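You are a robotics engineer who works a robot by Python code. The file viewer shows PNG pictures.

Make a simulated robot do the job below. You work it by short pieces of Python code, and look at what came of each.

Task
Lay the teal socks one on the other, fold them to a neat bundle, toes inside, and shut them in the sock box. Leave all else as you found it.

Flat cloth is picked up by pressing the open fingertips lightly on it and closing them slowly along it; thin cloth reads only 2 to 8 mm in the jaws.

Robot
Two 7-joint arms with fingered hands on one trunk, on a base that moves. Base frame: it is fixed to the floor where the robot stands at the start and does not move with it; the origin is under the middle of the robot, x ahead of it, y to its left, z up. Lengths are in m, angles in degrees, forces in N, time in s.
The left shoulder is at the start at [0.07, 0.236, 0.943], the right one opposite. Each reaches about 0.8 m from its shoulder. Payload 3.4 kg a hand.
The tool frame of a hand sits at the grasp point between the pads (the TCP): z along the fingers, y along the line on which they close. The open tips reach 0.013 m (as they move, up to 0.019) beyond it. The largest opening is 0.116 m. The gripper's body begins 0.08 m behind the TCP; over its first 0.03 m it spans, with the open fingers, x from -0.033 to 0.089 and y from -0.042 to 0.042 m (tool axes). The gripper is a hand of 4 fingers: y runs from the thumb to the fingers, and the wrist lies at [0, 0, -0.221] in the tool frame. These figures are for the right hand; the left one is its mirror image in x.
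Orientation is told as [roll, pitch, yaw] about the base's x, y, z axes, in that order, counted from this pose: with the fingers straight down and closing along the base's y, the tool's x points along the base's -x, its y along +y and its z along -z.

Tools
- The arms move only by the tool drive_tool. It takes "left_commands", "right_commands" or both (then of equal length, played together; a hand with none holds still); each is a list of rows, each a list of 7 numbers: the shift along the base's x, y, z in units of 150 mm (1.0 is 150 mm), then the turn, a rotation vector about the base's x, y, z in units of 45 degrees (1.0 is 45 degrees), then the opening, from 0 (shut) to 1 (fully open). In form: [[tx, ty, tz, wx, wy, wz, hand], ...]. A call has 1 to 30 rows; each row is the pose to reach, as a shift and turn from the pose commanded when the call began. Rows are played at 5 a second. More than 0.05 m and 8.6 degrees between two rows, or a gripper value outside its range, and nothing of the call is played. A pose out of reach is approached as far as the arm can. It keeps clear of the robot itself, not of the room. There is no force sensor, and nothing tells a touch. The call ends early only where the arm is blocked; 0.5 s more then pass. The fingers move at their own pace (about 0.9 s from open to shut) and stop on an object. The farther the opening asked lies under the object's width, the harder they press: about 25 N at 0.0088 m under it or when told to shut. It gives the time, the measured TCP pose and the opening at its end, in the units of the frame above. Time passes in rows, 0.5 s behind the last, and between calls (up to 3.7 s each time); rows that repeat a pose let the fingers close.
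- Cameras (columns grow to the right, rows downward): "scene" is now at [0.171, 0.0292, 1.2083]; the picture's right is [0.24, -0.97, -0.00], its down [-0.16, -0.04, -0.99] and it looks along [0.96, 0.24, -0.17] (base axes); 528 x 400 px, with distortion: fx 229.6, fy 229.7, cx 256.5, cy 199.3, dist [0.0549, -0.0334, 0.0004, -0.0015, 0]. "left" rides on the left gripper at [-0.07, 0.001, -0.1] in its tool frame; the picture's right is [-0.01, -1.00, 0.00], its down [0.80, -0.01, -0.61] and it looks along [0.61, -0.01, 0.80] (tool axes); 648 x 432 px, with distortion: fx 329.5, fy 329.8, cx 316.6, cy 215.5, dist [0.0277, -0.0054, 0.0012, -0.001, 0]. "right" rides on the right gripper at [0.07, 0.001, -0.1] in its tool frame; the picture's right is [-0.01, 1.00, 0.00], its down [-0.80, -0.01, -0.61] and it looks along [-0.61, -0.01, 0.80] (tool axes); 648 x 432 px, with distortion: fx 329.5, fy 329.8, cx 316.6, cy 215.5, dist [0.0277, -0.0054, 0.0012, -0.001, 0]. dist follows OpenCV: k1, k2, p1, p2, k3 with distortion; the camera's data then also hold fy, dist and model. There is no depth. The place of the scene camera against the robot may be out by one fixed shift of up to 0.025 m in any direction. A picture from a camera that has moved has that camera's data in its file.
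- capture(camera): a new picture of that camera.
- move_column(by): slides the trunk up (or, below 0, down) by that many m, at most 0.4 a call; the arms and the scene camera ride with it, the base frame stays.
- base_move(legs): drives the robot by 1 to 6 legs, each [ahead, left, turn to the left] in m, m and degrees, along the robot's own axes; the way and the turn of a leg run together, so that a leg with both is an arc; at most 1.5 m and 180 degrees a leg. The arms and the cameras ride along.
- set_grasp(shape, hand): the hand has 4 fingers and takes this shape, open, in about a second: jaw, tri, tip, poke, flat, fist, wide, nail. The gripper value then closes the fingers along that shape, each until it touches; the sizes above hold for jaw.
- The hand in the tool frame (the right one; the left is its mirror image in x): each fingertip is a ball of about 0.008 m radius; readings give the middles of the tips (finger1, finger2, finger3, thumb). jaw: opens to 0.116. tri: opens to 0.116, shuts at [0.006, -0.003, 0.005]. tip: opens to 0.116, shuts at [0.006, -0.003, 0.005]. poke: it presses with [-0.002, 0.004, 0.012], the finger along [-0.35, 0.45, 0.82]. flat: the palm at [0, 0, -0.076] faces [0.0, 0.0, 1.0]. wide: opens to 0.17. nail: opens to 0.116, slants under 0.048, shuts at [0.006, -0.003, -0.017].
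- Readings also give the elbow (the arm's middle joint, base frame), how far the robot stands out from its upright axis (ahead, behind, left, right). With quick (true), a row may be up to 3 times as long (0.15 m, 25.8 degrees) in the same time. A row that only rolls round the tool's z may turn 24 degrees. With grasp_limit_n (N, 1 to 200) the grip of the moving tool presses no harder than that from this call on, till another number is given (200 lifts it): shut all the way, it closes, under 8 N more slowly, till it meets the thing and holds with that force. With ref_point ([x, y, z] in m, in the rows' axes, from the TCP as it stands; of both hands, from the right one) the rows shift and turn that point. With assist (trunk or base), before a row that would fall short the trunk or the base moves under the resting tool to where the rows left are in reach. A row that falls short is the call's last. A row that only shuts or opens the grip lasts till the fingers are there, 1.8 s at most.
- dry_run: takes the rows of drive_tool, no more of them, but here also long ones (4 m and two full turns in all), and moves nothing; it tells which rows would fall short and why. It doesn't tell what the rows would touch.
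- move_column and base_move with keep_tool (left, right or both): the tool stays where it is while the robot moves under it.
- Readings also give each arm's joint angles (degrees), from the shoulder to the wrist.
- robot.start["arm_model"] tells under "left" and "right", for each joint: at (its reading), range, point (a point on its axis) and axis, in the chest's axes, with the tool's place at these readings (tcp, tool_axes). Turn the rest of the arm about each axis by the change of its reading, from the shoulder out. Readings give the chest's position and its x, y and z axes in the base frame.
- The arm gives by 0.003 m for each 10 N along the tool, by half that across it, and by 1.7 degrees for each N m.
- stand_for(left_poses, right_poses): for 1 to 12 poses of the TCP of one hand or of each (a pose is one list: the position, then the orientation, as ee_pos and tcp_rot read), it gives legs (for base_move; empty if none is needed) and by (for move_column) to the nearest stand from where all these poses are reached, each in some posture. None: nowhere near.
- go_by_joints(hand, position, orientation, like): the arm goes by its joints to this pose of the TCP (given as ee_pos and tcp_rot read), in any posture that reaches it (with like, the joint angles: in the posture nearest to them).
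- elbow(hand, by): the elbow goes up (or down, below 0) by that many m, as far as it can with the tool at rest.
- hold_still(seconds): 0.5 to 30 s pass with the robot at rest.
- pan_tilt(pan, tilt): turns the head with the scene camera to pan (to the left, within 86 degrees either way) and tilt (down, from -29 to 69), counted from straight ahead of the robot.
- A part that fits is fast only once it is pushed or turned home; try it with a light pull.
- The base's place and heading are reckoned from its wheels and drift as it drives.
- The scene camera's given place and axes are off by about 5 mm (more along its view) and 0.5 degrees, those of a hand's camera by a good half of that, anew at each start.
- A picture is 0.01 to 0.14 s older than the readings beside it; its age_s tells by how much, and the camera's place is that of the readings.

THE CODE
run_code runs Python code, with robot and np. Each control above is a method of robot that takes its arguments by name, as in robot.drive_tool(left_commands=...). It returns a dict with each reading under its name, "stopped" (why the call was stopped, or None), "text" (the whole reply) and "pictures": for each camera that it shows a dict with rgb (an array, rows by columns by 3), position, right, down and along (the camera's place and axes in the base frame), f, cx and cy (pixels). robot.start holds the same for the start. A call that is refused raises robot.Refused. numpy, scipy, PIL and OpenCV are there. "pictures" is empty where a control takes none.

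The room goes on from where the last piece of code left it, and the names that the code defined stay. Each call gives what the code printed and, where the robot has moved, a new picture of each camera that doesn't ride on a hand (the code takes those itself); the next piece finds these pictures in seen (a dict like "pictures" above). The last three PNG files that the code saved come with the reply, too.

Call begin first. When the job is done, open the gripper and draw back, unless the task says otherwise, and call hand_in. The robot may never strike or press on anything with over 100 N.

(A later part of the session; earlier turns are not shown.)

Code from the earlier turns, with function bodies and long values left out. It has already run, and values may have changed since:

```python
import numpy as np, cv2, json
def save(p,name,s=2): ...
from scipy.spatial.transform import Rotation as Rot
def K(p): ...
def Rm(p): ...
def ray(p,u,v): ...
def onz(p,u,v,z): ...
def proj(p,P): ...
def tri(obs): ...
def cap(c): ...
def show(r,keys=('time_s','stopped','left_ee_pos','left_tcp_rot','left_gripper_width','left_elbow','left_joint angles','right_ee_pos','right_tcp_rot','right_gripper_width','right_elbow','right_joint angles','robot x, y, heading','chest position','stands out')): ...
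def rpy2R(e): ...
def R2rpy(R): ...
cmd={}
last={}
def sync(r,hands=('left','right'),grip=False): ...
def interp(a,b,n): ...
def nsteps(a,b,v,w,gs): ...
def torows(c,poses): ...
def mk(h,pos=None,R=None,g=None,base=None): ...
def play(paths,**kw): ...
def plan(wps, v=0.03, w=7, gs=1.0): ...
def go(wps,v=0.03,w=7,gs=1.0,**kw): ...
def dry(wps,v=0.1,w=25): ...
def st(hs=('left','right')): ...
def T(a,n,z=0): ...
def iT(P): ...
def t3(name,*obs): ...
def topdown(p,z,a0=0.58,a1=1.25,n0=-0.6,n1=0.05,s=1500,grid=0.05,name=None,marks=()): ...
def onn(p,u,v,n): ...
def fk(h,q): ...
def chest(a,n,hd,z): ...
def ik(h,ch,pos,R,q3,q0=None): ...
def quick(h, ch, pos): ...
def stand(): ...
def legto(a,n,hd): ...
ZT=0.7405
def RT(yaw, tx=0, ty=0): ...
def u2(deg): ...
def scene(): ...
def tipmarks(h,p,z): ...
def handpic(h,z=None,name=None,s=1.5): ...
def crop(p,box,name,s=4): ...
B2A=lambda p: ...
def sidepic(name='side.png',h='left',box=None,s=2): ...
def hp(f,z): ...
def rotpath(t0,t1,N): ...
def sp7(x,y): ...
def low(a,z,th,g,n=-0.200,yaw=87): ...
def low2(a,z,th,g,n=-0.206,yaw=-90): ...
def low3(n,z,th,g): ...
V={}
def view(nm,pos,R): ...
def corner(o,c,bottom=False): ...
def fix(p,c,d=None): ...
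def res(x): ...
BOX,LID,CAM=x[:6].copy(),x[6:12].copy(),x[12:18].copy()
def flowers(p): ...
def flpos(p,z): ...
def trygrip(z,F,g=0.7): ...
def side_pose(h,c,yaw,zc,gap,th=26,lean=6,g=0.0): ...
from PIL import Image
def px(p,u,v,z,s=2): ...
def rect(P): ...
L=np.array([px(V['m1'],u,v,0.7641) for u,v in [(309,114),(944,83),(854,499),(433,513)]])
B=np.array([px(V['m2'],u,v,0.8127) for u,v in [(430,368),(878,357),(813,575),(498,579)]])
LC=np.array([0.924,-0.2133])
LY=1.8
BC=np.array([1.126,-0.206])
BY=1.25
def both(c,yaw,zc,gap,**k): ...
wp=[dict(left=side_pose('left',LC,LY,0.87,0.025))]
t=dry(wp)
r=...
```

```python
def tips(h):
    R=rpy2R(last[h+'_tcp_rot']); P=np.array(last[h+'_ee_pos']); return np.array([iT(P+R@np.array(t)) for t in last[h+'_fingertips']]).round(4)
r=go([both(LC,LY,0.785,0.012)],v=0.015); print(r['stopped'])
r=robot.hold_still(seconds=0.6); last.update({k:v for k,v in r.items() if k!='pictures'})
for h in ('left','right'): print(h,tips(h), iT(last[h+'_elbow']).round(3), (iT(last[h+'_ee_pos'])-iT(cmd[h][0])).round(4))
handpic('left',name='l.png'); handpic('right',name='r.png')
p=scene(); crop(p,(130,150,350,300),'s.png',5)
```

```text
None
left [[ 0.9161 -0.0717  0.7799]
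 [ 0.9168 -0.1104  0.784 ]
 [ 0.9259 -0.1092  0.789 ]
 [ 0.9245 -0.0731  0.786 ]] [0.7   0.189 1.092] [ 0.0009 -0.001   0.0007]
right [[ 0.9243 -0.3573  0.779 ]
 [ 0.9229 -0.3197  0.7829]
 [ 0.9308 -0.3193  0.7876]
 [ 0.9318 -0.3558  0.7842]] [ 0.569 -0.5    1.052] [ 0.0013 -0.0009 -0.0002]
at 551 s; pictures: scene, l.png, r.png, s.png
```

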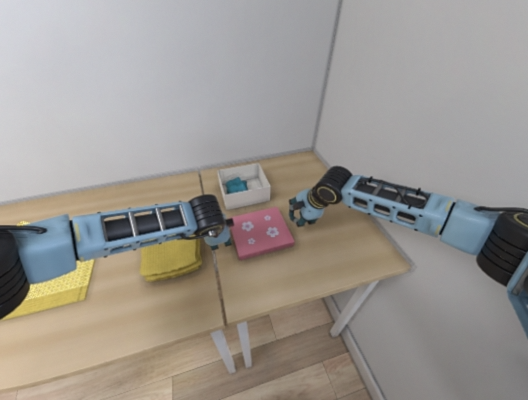

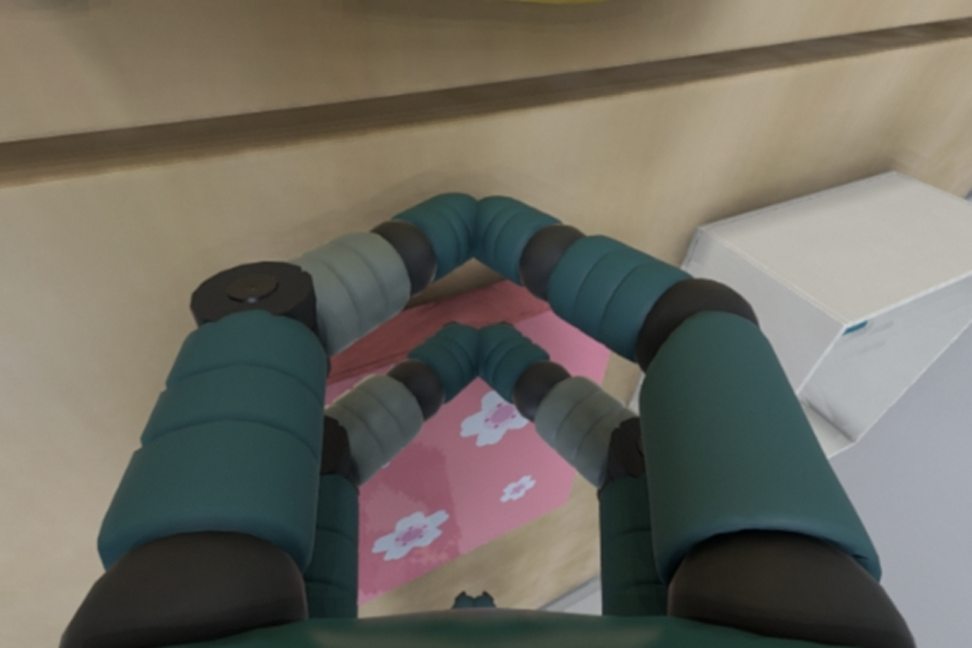

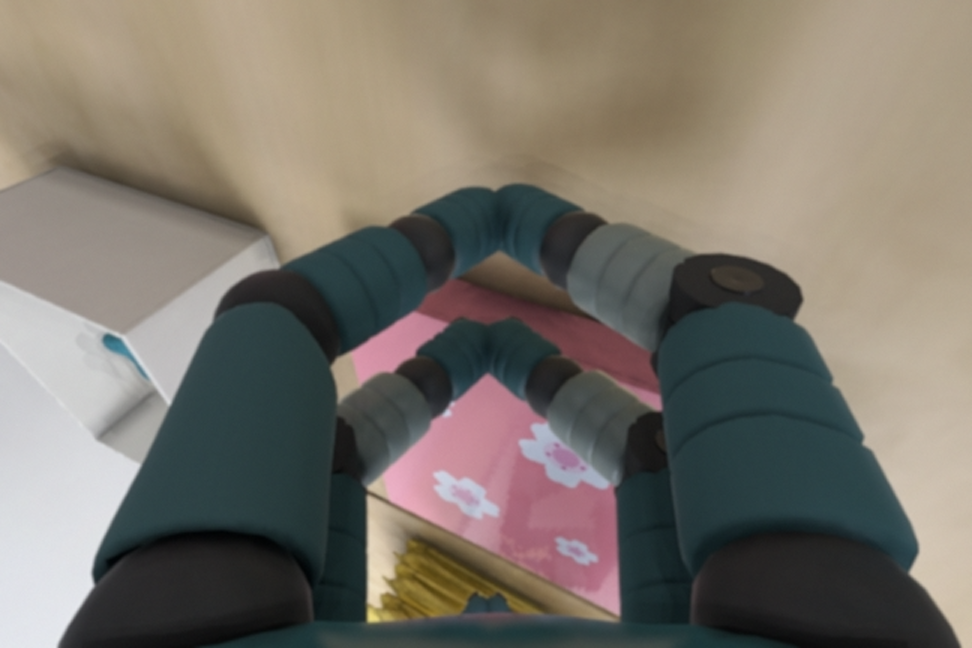

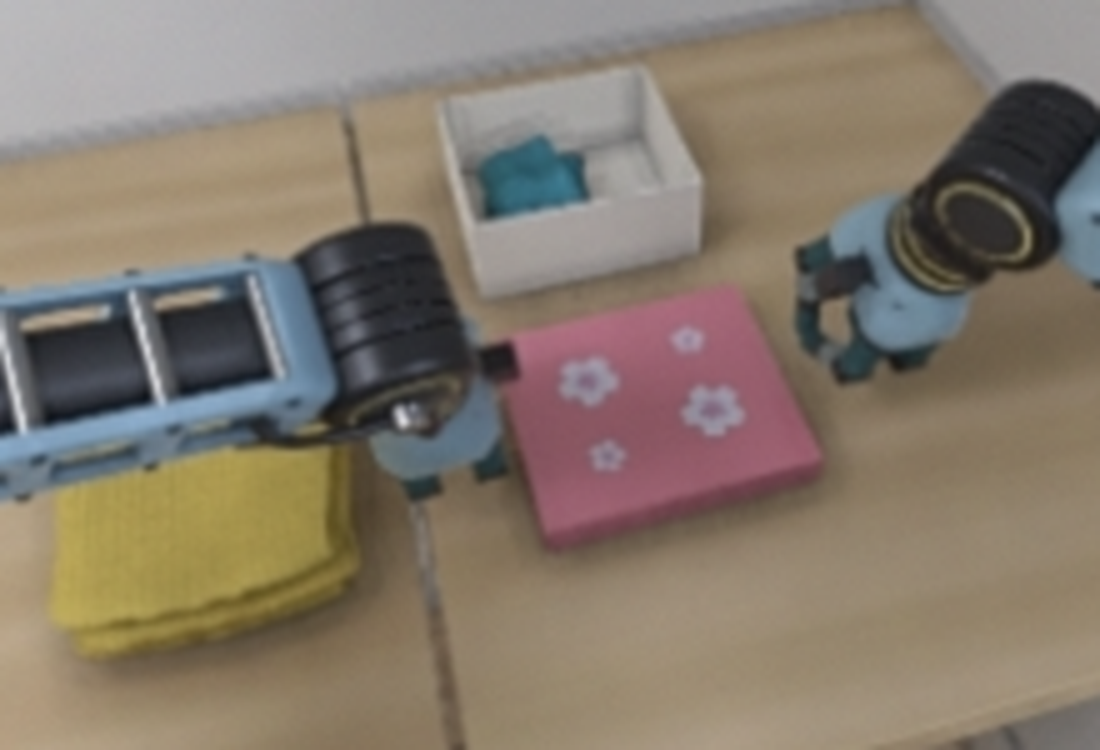

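```python
def settle(s=0.6):
    r=robot.hold_still(seconds=s); last.update({k:v for k,v in r.items() if k!='pictures'})
def rep():
    for h in ('left','right'):
        dR=Rot.from_matrix(rpy2R(last[h+'_tcp_rot'])@cmd[h][1].T).as_rotvec(degrees=True)
        t=tips(h)
        print(h,'inner',t[1:3].mean(0).round(4),'err',(iT(last[h+'_ee_pos'])-iT(cmd[h][0])).round(4),'rot',iT(dR).round(2),'elb',iT(last[h+'_elbow']).round(3))
    print('span',(tips('left')[1:3].mean(0)-tips('right')[1:3].mean(0)).round(4))
LCc=LC+np.array([-0.001,0.001])
r=go([both(LCc,LY,0.756,0.010)],v=0.008); settle(); rep()
for gp in (0.003,0.0,-0.002):
    r=go([both(LCc,LY,0.756,gp)],v=0.002); settle(); print('gap',gp,r['stopped']); rep()
handpic('left',name='l.png'); handpic('right',name='r.png')
p=scene(); crop(p,(130,150,350,300),'s.png',5)
```

```text
left inner [ 0.9197 -0.1118  0.7566] err [ 0.0001 -0.002  -0.0002] rot [ 0.09 -0.18  0.25] elb [0.698 0.182 1.078]
right inner [ 0.9251 -0.3164  0.7563] err [ 0.0006 -0.0008 -0.0002] rot [ 0.11 -0.07  0.15] elb [ 0.567 -0.496  1.043]
span [-0.0054  0.2046  0.0003]
gap 0.003 None
left inner [ 0.921  -0.118   0.7575] err [ 0.0011 -0.0013  0.0007] rot [ 0.09 -0.18  0.25] elb [0.694 0.177 1.076]
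right inner [ 0.9258 -0.3091  0.7555] err [ 0.0016 -0.0005 -0.0009] rot [ 0.11 -0.07  0.15] elb [ 0.569 -0.49   1.04 ]
span [-0.0049  0.1911  0.002 ]
gap 0.0 None
left inner [ 0.9198 -0.121   0.7579] err [-0.     -0.0012  0.0011] rot [ 0.09 -0.18  0.25] elb [0.699 0.174 1.075]
right inner [ 0.9266 -0.3073  0.7565] err [ 0.0024 -0.0017  0.    ] rot [ 0.11 -0.07  0.15] elb [ 0.567 -0.491  1.038]
span [-0.0067  0.1863  0.0014]
gap -0.002 None
left inner [ 0.9197 -0.1214  0.7571] err [-0.0003  0.0003  0.0003] rot [ 0.09 -0.18  0.25] elb [0.699 0.174 1.075]
right inner [ 0.9246 -0.3051  0.7566] err [ 0.0005 -0.0015  0.0001] rot [ 0.11 -0.07  0.15] elb [ 0.568 -0.489  1.041]
span [-0.005   0.1836  0.0006]
at 557 s; pictures: scene, l.png, r.png, s.png
```

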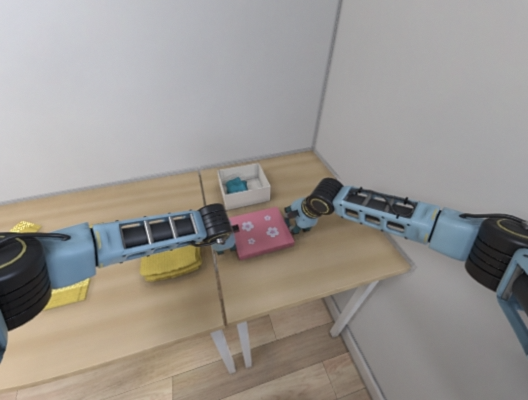

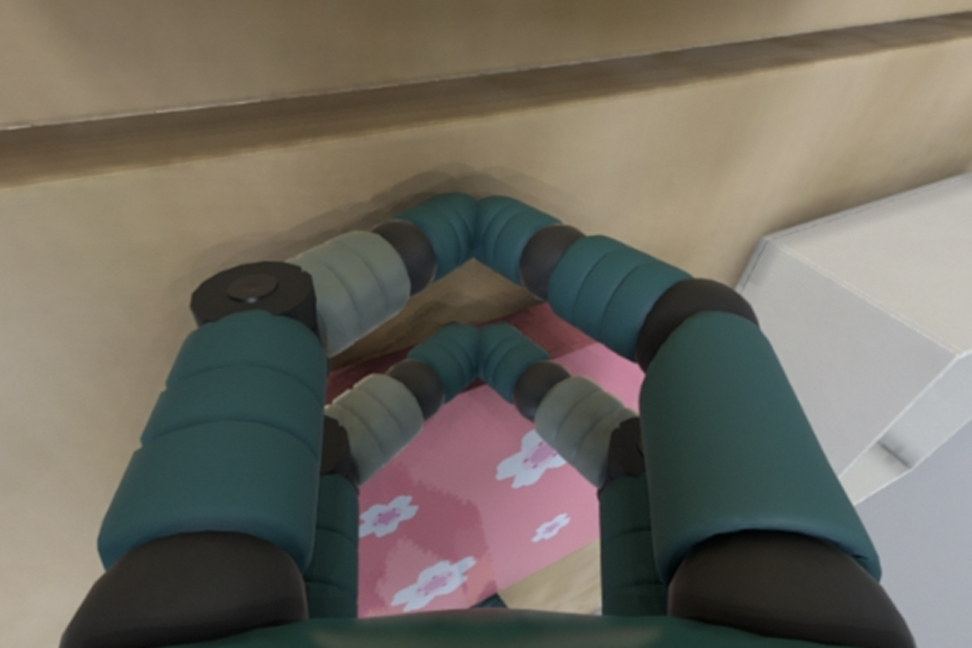

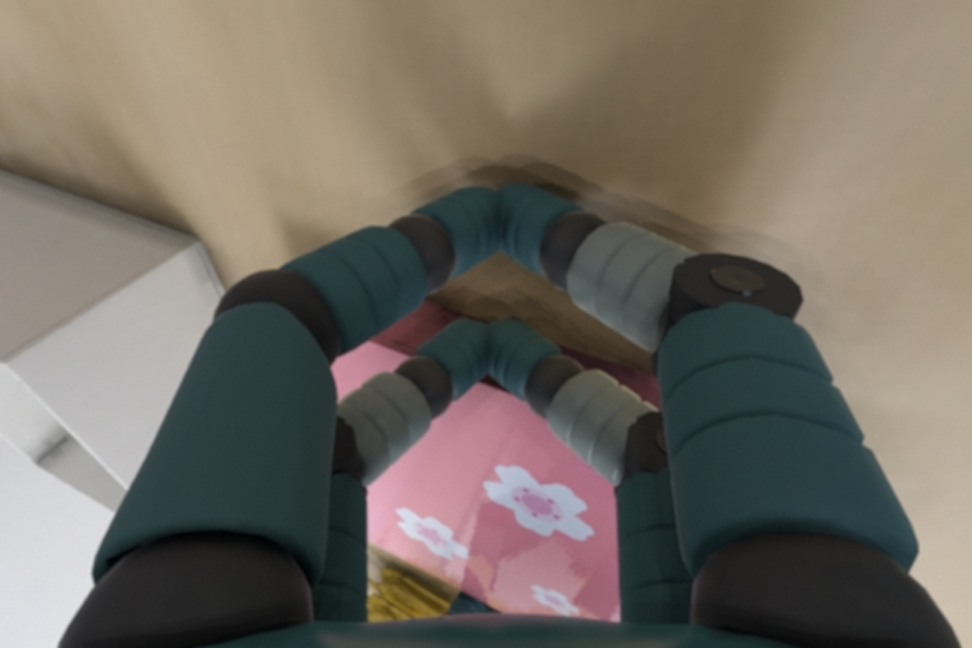

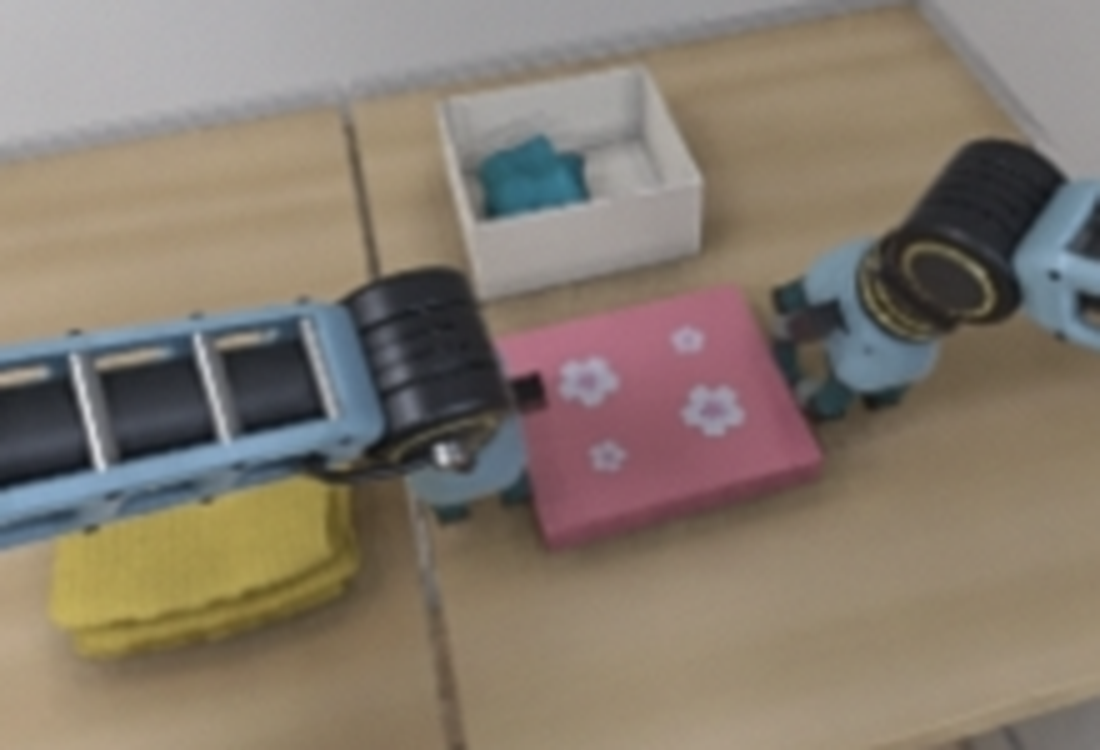

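```python
GP=-0.0035
r=go([both(LCc,LY,0.756,GP)],v=0.002); settle(); print(r['stopped']); rep()
p0l=cap('left'); p0r=cap('right')
r=go([both(LCc,LY,0.772,GP)],v=0.003); settle(); print(r['stopped']); rep()
p1l=handpic('left',name='l.png'); p1r=handpic('right',name='r.png')
p=scene(); crop(p,(130,150,350,300),'s.png',5)
```

```text
None
left inner [ 0.9216 -0.1216  0.7578] err [0.0017 0.0016 0.0011] rot [ 0.29 -0.18  0.05] elb [0.698 0.174 1.074]
right inner [ 0.9251 -0.3052  0.7559] err [ 0.0009 -0.0031 -0.0005] rot [ 0.01  0.02 -0.04] elb [ 0.568 -0.489  1.041]
span [-0.0034  0.1836  0.0019]
None
left inner [ 0.92   -0.1222  0.774 ] err [0.0001 0.0012 0.0012] rot [ 0.09 -0.18  0.25] elb [0.7   0.176 1.085]
right inner [ 0.9258 -0.3052  0.7714] err [ 0.0017 -0.0032 -0.001 ] rot [ 0.01  0.02 -0.04] elb [ 0.571 -0.497  1.05 ]
span [-0.0057  0.1831  0.0026]
at 561 s; pictures: scene, l.png, r.png, s.png
```

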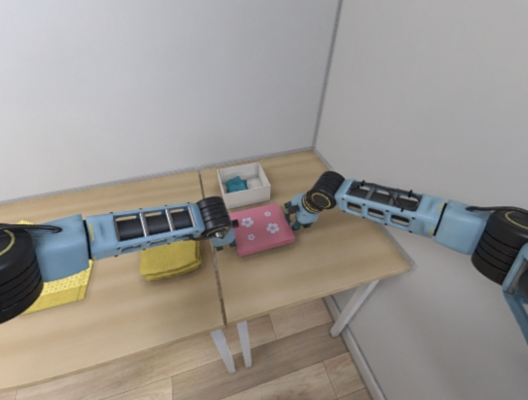

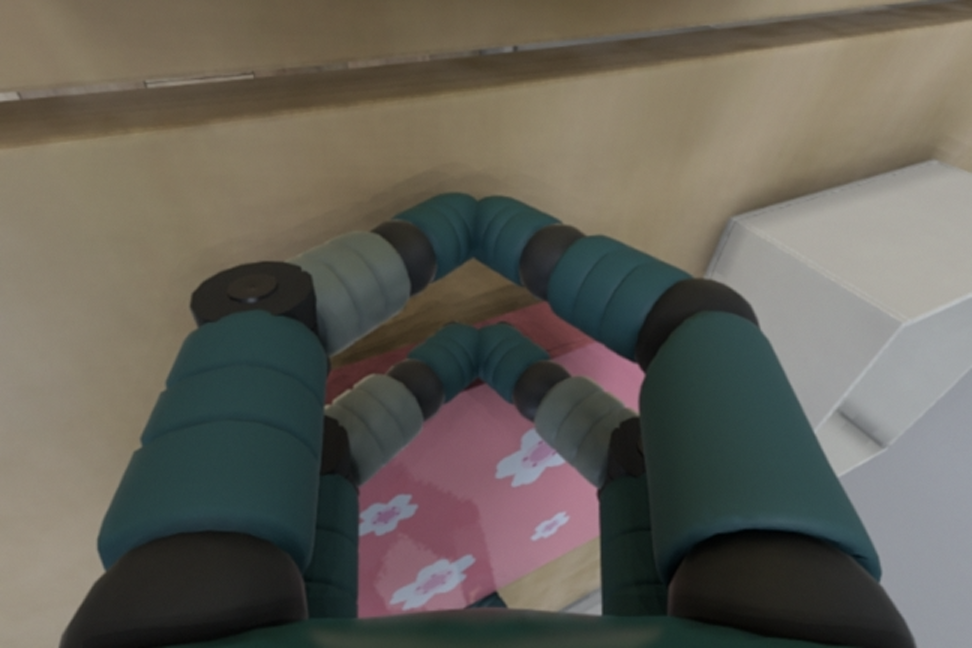

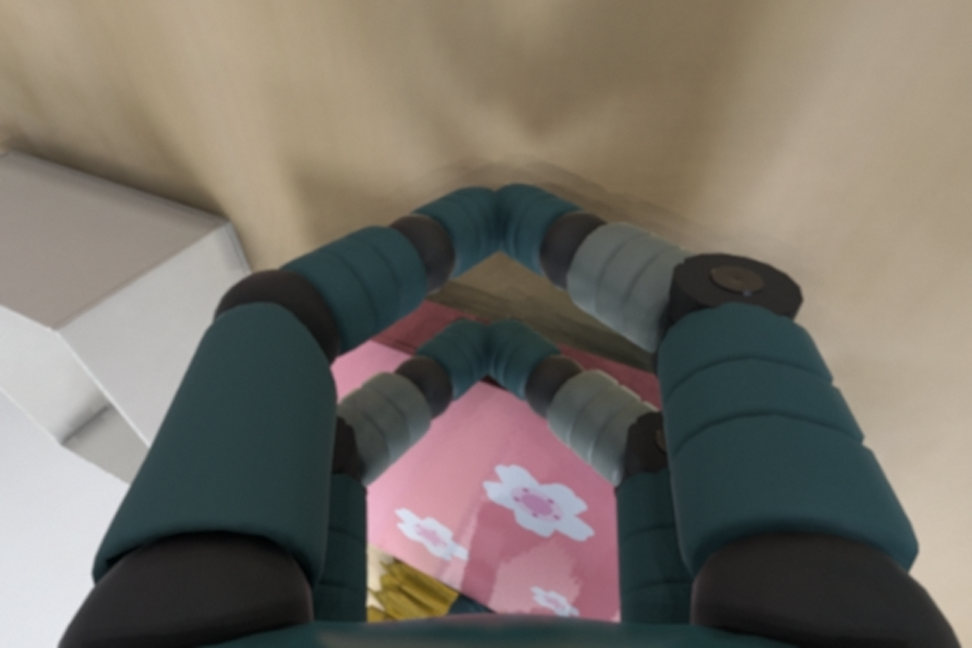

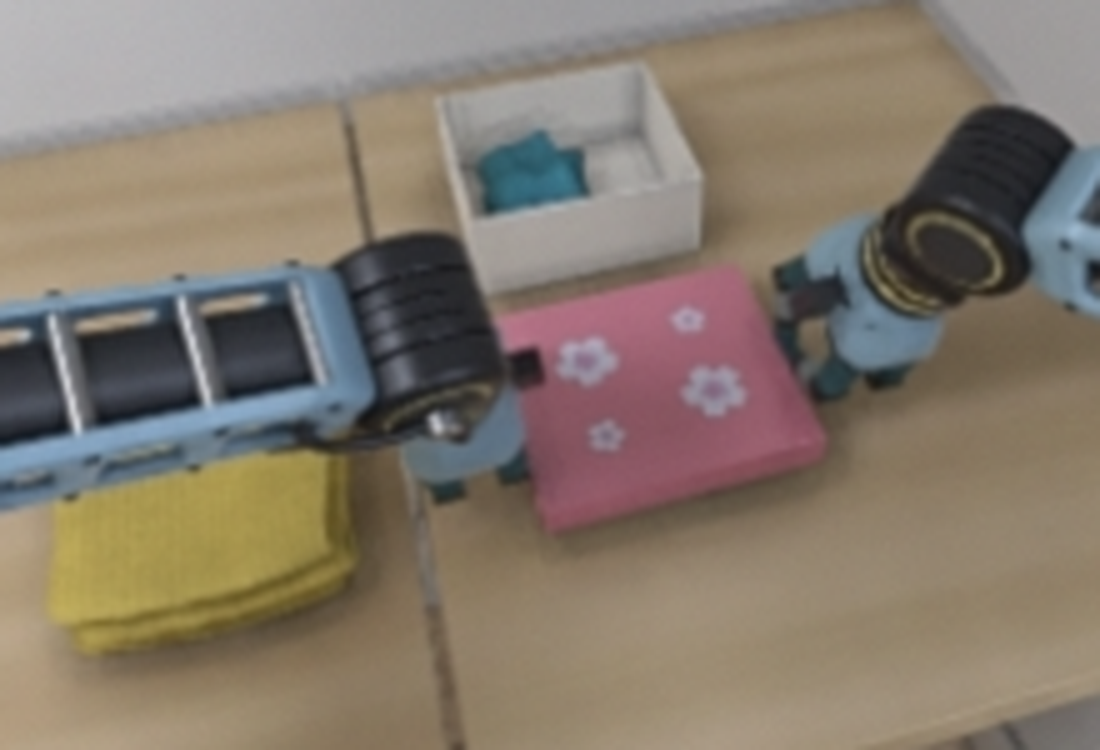

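```python
ch=chest(0.462,-0.078,-5.2,1.13)
for zc in (0.85,0.805):
    for h,q3 in (('right',-79),('left',-103)):
        sp=side_pose(h,BC,BY,zc,GP); q,e,el=ik(h,ch,sp['pos'],sp['R'],q3); print(zc,h,q.round(0),round(e,3),el.round(3))
wp=[both(LCc+[0.01,0.003],LY,0.85,GP)]
t=dry(wp); print(t[:200])
if 'every row' in t:
    r=go(wp,v=0.005); settle(); print(r['stopped']); rep()
p1l=handpic('left',name='l.png'); p1r=handpic('right',name='r.png')
p=scene(); crop(p,(130,130,350,280),'s.png',5)
```

```text
0.85 right [  75.   28.  -79.   59.   72.  -61. -156.] 0.0 [ 0.745 -0.444  1.072]
0.85 left [  88.   10. -103.   58. -105.   58.   61.] 0.0 [0.825 0.144 1.113]
0.805 right [  71.   26.  -79.   55.   70.  -56. -157.] 0.0 [ 0.745 -0.434  1.052]
0.805 left [  82.    8. -103.   53. -108.   55.   60.] 0.0 [0.821 0.135 1.087]
every row is in reach
left fingertips at the last pose, as now bent (base frame): [[0.898, 0.238, 0.845], [0.911, 0.203, 0.849], [0.919, 0.206, 0.853], [0.906, 0.241, 0.85]]
right fingertips at the la
None
left inner [ 0.9299 -0.1198  0.8518] err [-0.0001  0.0005  0.001 ] rot [ 0.19 -0.18  0.25] elb [0.703 0.191 1.12 ]
right inner [ 0.9357 -0.3012  0.8501] err [ 0.0016 -0.0021 -0.0003] rot [-0.    0.12 -0.03] elb [ 0.577 -0.499  1.074]
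span [-0.0058  0.1815  0.0017]
at 565 s; pictures: scene, l.png, r.png, s.png
```

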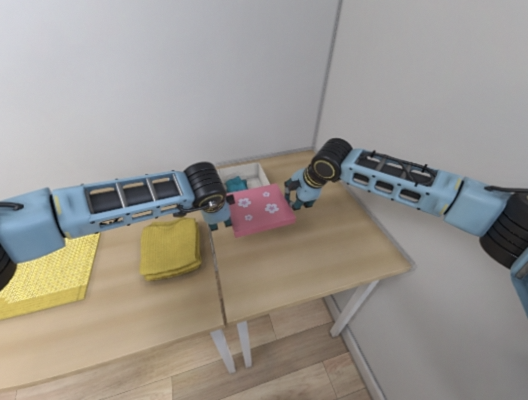

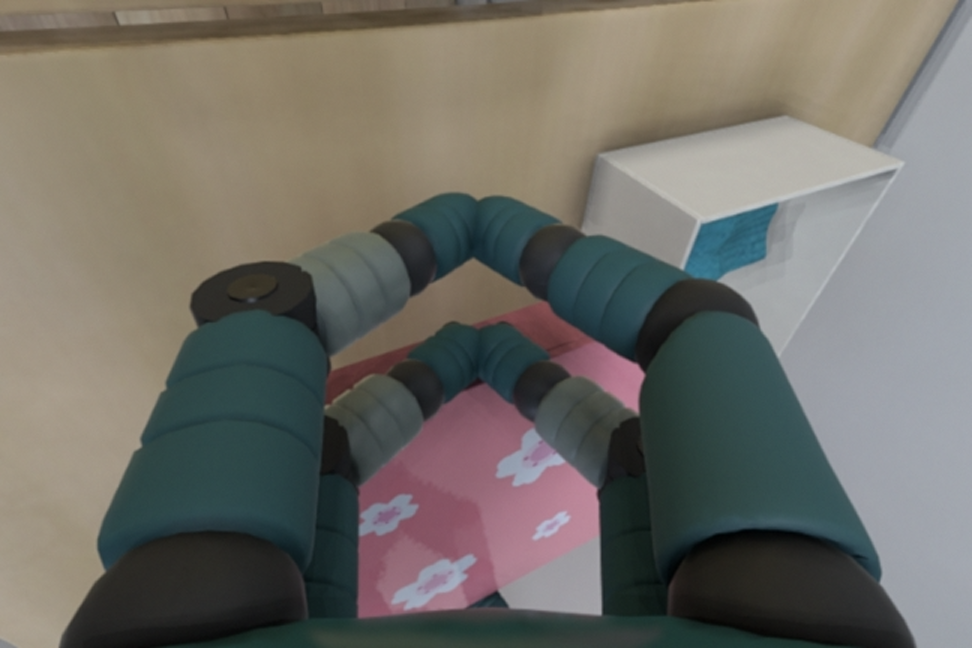

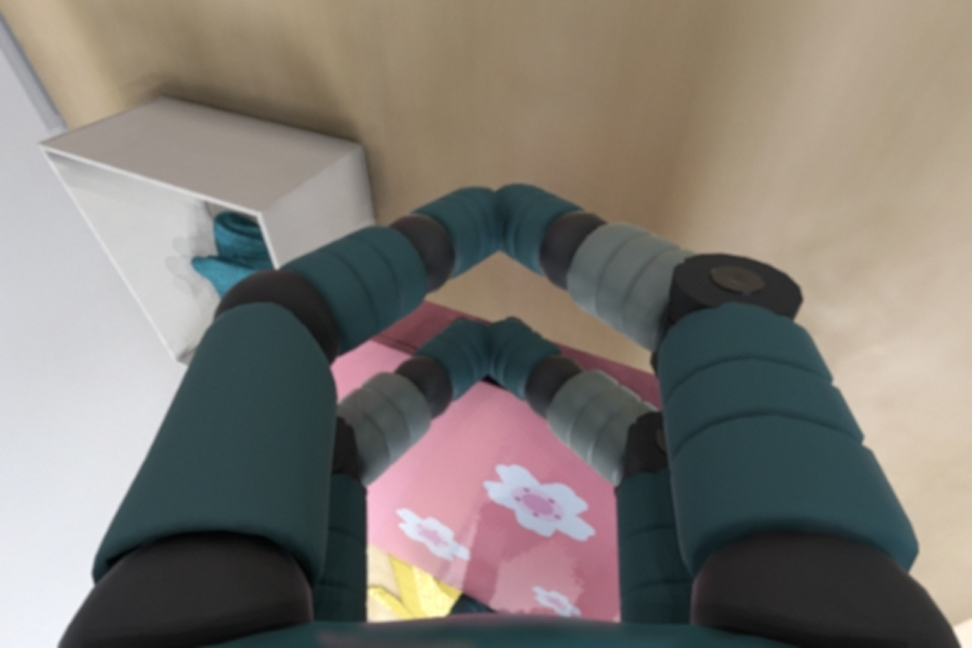

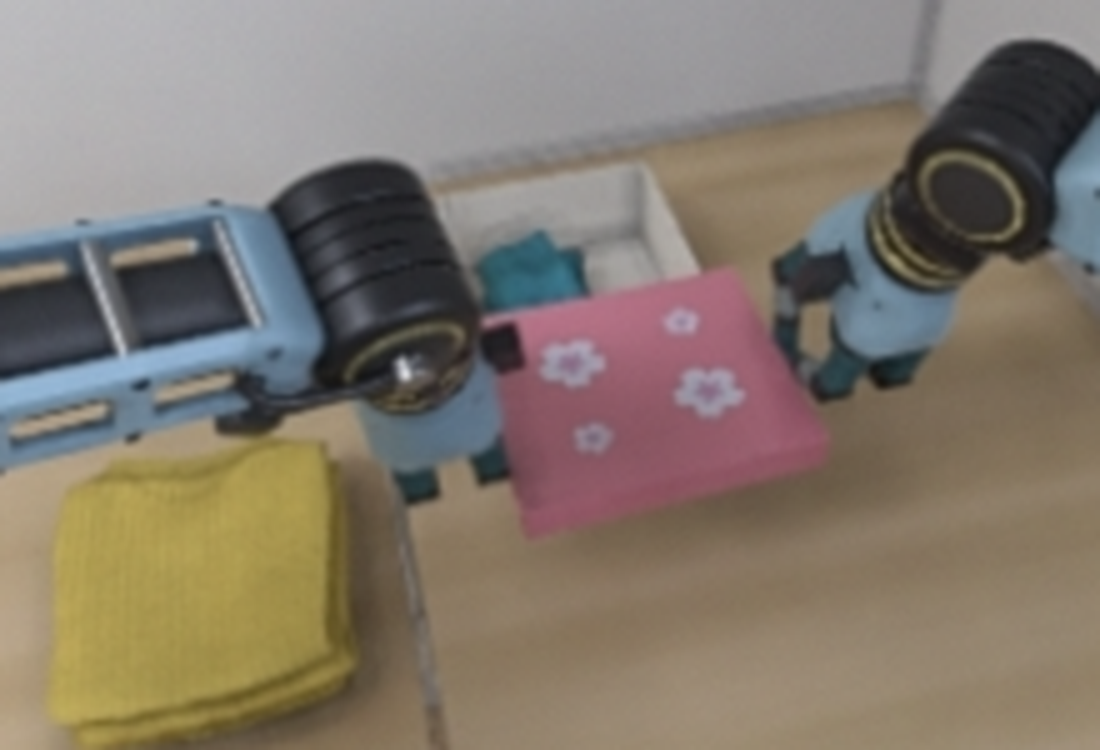

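```python
V['hl0']=p1l; V['hr0']=p1r
def ride(leg):
    x0,y0,h0=last['robot x, y, heading']
    r=robot.base_move(legs=[leg]); last.update({k:v for k,v in r.items() if k!='pictures'}); settle()
    x1,y1,h1=last['robot x, y, heading']; M=Rot.from_euler('z',h1-h0,degrees=True).as_matrix()
    for h in cmd:
        cmd[h][0]=M@(cmd[h][0]-[x0,y0,0])+[x1,y1,0]; cmd[h][1]=M@cmd[h][1]
    print('stopped',r['stopped'],stand())
def shift(da=0,dn=0,dz=0,dyaw=0,sq=0,v=0.005,dry_only=False):
    d=T(da,dn,dz)-T(0,0,0); mid=(cmd['left'][0]+cmd['right'][0])/2; M=Rot.from_euler('z',dyaw,degrees=True).as_matrix()
    e=cmd['left'][0]-cmd['right'][0]; e/=np.linalg.norm(e)
    wp=[{h:dict(pos=mid+M@(cmd[h][0]-mid-s*sq*e)+d,R=M@cmd[h][1]) for h,s in (('left',1),('right',-1))}]
    t=dry(wp)
    if 'every row' not in t or dry_only: print(t); return
    r=go(wp,v=v); settle(); 
    if r['stopped']: print(r['stopped'])
shift(dz=-0.088); rep()
ride([0.02,0,0]); rep()
p1l=handpic('left',name='l.png'); p1r=handpic('right',name='r.png')
```

```text
left inner [ 0.9304 -0.1201  0.7637] err [0.0004 0.0002 0.001 ] rot [ 0.29 -0.08  0.14] elb [0.698 0.171 1.081]
right inner [ 0.9366 -0.3012  0.7623] err [ 0.0025 -0.0021 -0.0001] rot [-0.    0.12 -0.03] elb [ 0.578 -0.483  1.039]
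span [-0.0063  0.1811  0.0014]
stopped None [ 0.36165554 -0.06682343 -5.4       ]
left inner [ 0.9508 -0.1229  0.7632] err [-0.0016 -0.0001  0.0004] rot [ 0.29 -0.18  0.25] elb [0.721 0.171 1.08 ]
right inner [ 0.9578 -0.3038  0.7607] err [ 0.002  -0.0022 -0.0017] rot [ 0.01 -0.07  0.15] elb [ 0.6   -0.486  1.04 ]
span [-0.007   0.1809  0.0025]
at 571 s; pictures: scene, l.png, r.png
```

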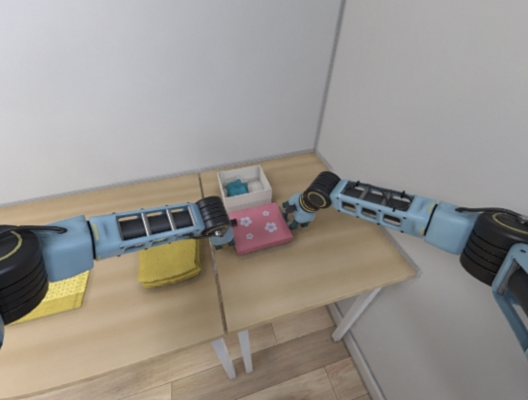

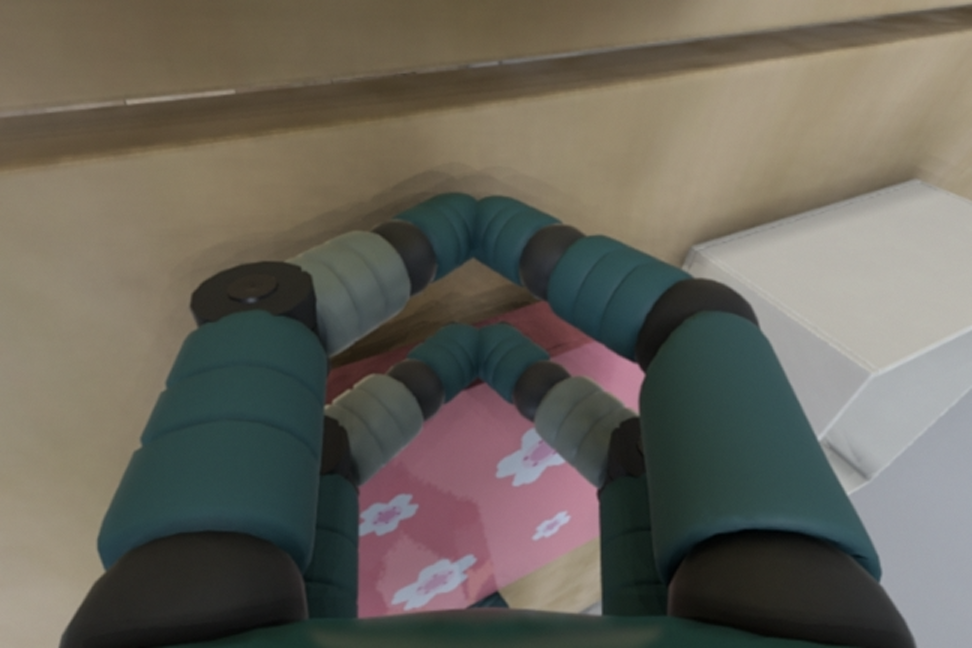

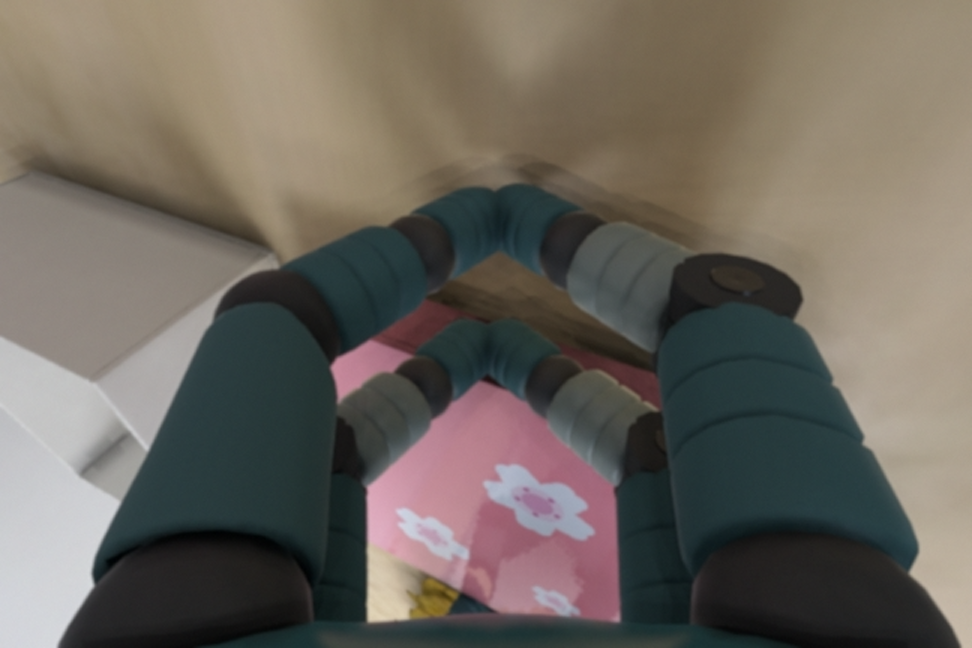

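```python
shift(dz=0.09); rep()
V['hl1']=cap('left'); V['hr1']=cap('right')
ride([0.098,0,0]); rep()
V['hl2']=handpic('left',name='l.png',s=2); V['hr2']=handpic('right',name='r.png',s=2)
p=scene(); crop(p,(130,130,350,280),'s.png',5)
```

```text
left inner [ 0.9508 -0.1238  0.8528] err [-0.0016 -0.0011  0.0001] rot [ 0.19 -0.08  0.45] elb [0.722 0.187 1.123]
right inner [ 0.9562 -0.3042  0.8531] err [ 0.0003 -0.0025  0.0007] rot [-0.09  0.02  0.06] elb [ 0.598 -0.502  1.07 ]
span [-0.0053  0.1803 -0.0002]
stopped None [ 0.45639071 -0.08225543 -5.6       ]
left inner [ 1.0496 -0.1324  0.854 ] err [0.0025 0.0079 0.0012] rot [ 0.19 -0.18  0.65] elb [0.821 0.18  1.122]
right inner [ 1.0572 -0.3132  0.8523] err [ 0.0075  0.0059 -0.0001] rot [-0.09  0.02  0.36] elb [ 0.696 -0.513  1.07 ]
span [-0.0076  0.1808  0.0017]
at 580 s; pictures: scene, l.png, r.png, s.png
```

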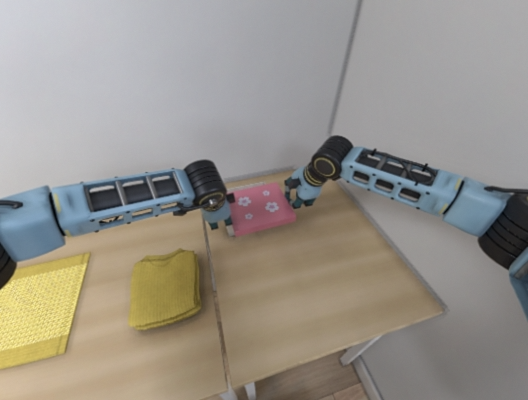

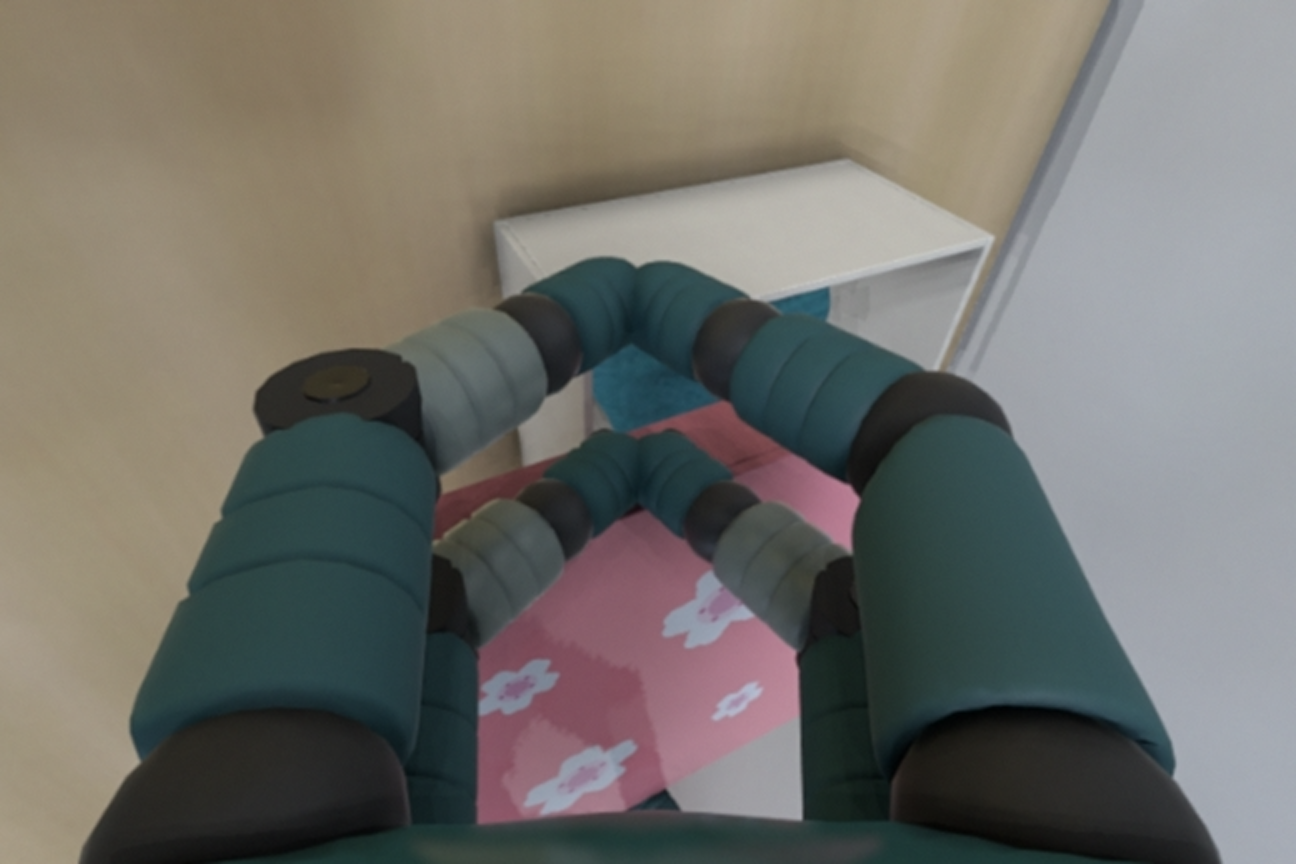

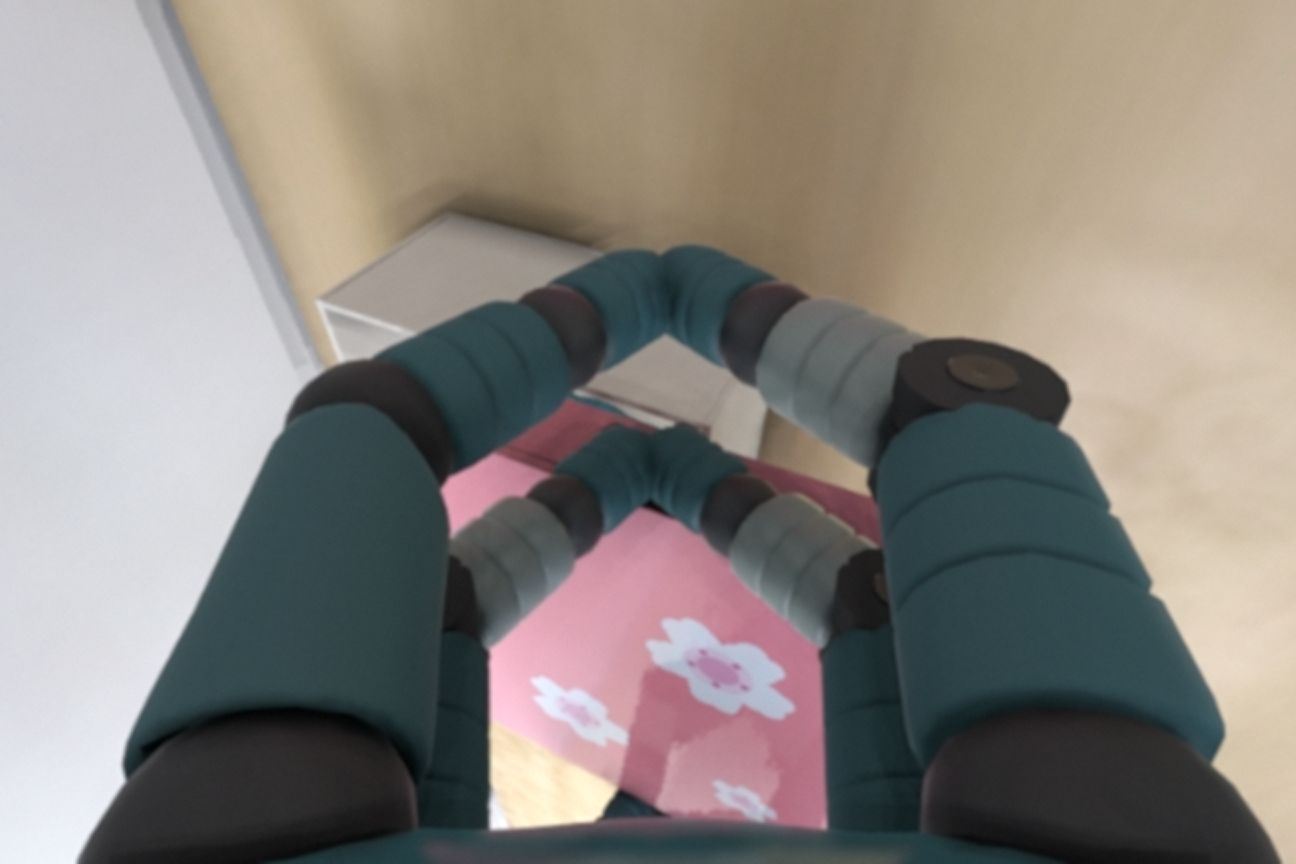

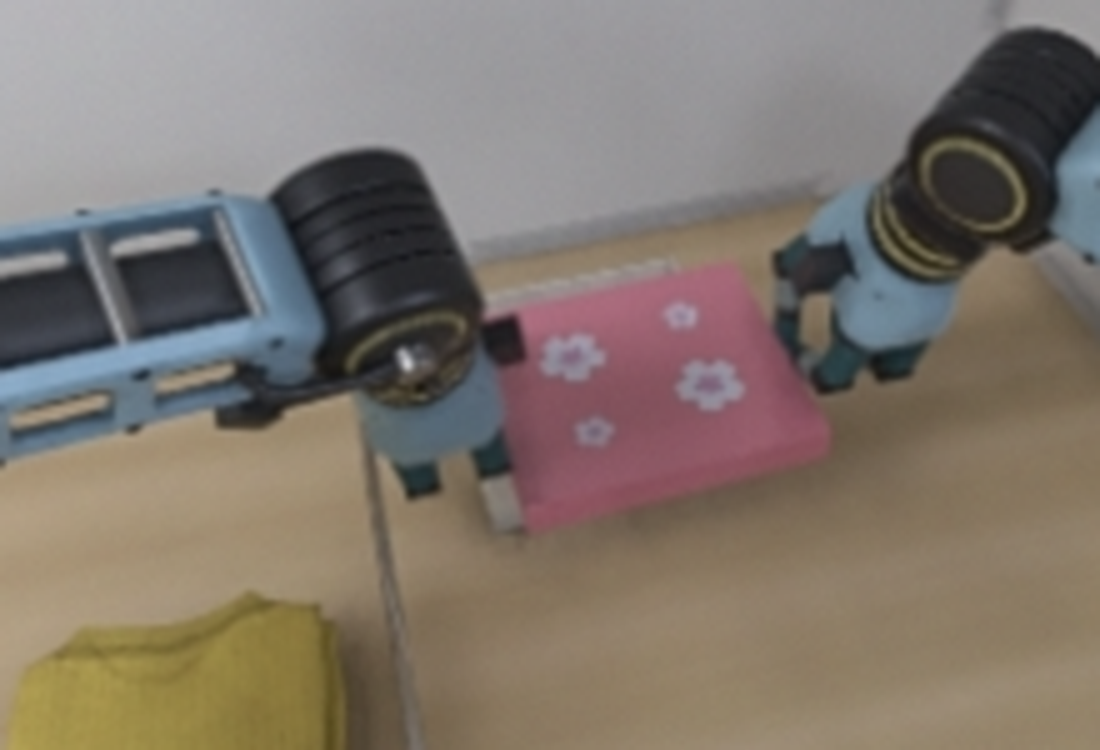

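```python
def pxl(p,u,v,z,s=2): return iT(onz(p,(u+0.5)/s-0.5,(v+0.5)/s-0.5,z))[:2]
ZR=0.8127
print('before L',[pxl(V['hl0'],u,v,z,1.5).round(4) for u,v,z in [(904,163,ZR),(697,221,ZR),(786,116,ZT),(598,154,ZT)]])
print('after  L',[pxl(V['hl2'],u,v,z).round(4) for u,v,z in [(994,237,ZR),(848,159,ZT),(495,220,ZT)]])
print('before R',[px(V['hr0'],u,v,z,1.5).round(4) for u,v,z in [(40,144,ZR),(260,214,ZR),(163,97,ZT),(361,144,ZT)]])
print('after  R',[px(V['hr2'],u,v,z).round(4) for u,v,z in [(317,300,ZR),(449,212,ZT)]])
B2=BOX.copy(); B2[:3]=[*BC,BY]
print({c:iT(corner(B2,c))[:2].round(4) for c in ('FR','FL','BL','BR')})
```

```text
before L [array([ 1.1957, -0.1248]), array([ 1.0541, -0.1264]), array([ 1.1976, -0.1253]), array([ 1.0561, -0.1266])]
after  L [array([ 1.1946, -0.1261]), array([ 1.1964, -0.1268]), array([ 1.0552, -0.128 ])]
before R [array([ 1.195 , -0.2844]), array([ 1.0564, -0.2861]), array([ 1.1971, -0.2839]), array([ 1.0572, -0.287 ])]
after  R [array([ 1.1947, -0.2861]), array([ 1.1958, -0.2858])]
{'FR': array([ 1.0575, -0.2882]), 'FL': array([ 1.054 , -0.1269]), 'BL': array([ 1.1945, -0.1238]), 'BR': array([ 1.198 , -0.2851])}
at 580 s; pictures: none, as the robot has not moved
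```

```python
def lidnow(pl,pr):
    out=[]
    for p0,p in ((p0l,pl),(p0r,pr)):
        M=Rm(p).T@Rm(p0); c=M@(T(*LC,ZT)-p0['position'])+p['position']
        out.append(np.r_[iT(c),iT(Rot.from_matrix(M).as_rotvec(degrees=True))+[0,0,LY]])
    return np.array(out)
print(lidnow(V['hl2'],V['hr2']).round(4))
BC2=np.array([1.1255,-0.2070])
ln=lidnow(V['hl2'],V['hr2']).mean(0)
shift(da=BC2[0]-ln[0],dn=BC2[1]-ln[1],dz=0.828-ln[2],dyaw=-0.6,v=0.004); rep()
V['hl3']=handpic('left',name='l.png',s=2); V['hr3']=handpic('right',name='r.png',s=2)
print(lidnow(V['hl3'],V['hr3']).round(4))
p=scene(); crop(p,(190,130,340,240),'s.png',7)
```

```text
[[ 1.0524 -0.2237  0.835  -0.089   0.1312  1.7423]
 [ 1.0541 -0.2241  0.8362  0.0199  0.0667  1.8628]]
left inner [ 1.1228 -0.1156  0.8452] err [0.0026 0.0077 0.    ] rot [0.1  0.32 0.51] elb [0.821 0.148 1.106]
right inner [ 1.128  -0.2961  0.8443] err [ 0.007   0.0062 -0.0005] rot [-0.01  0.22  0.48] elb [ 0.746 -0.443  1.065]
span [-0.0051  0.1804  0.0009]
[[ 1.1256 -0.2059  0.8274 -0.0997  0.4996  1.0205]
 [ 1.1278 -0.2065  0.8291 -0.046   0.13    1.1501]]
at 586 s; pictures: scene, l.png, r.png, s.png
```

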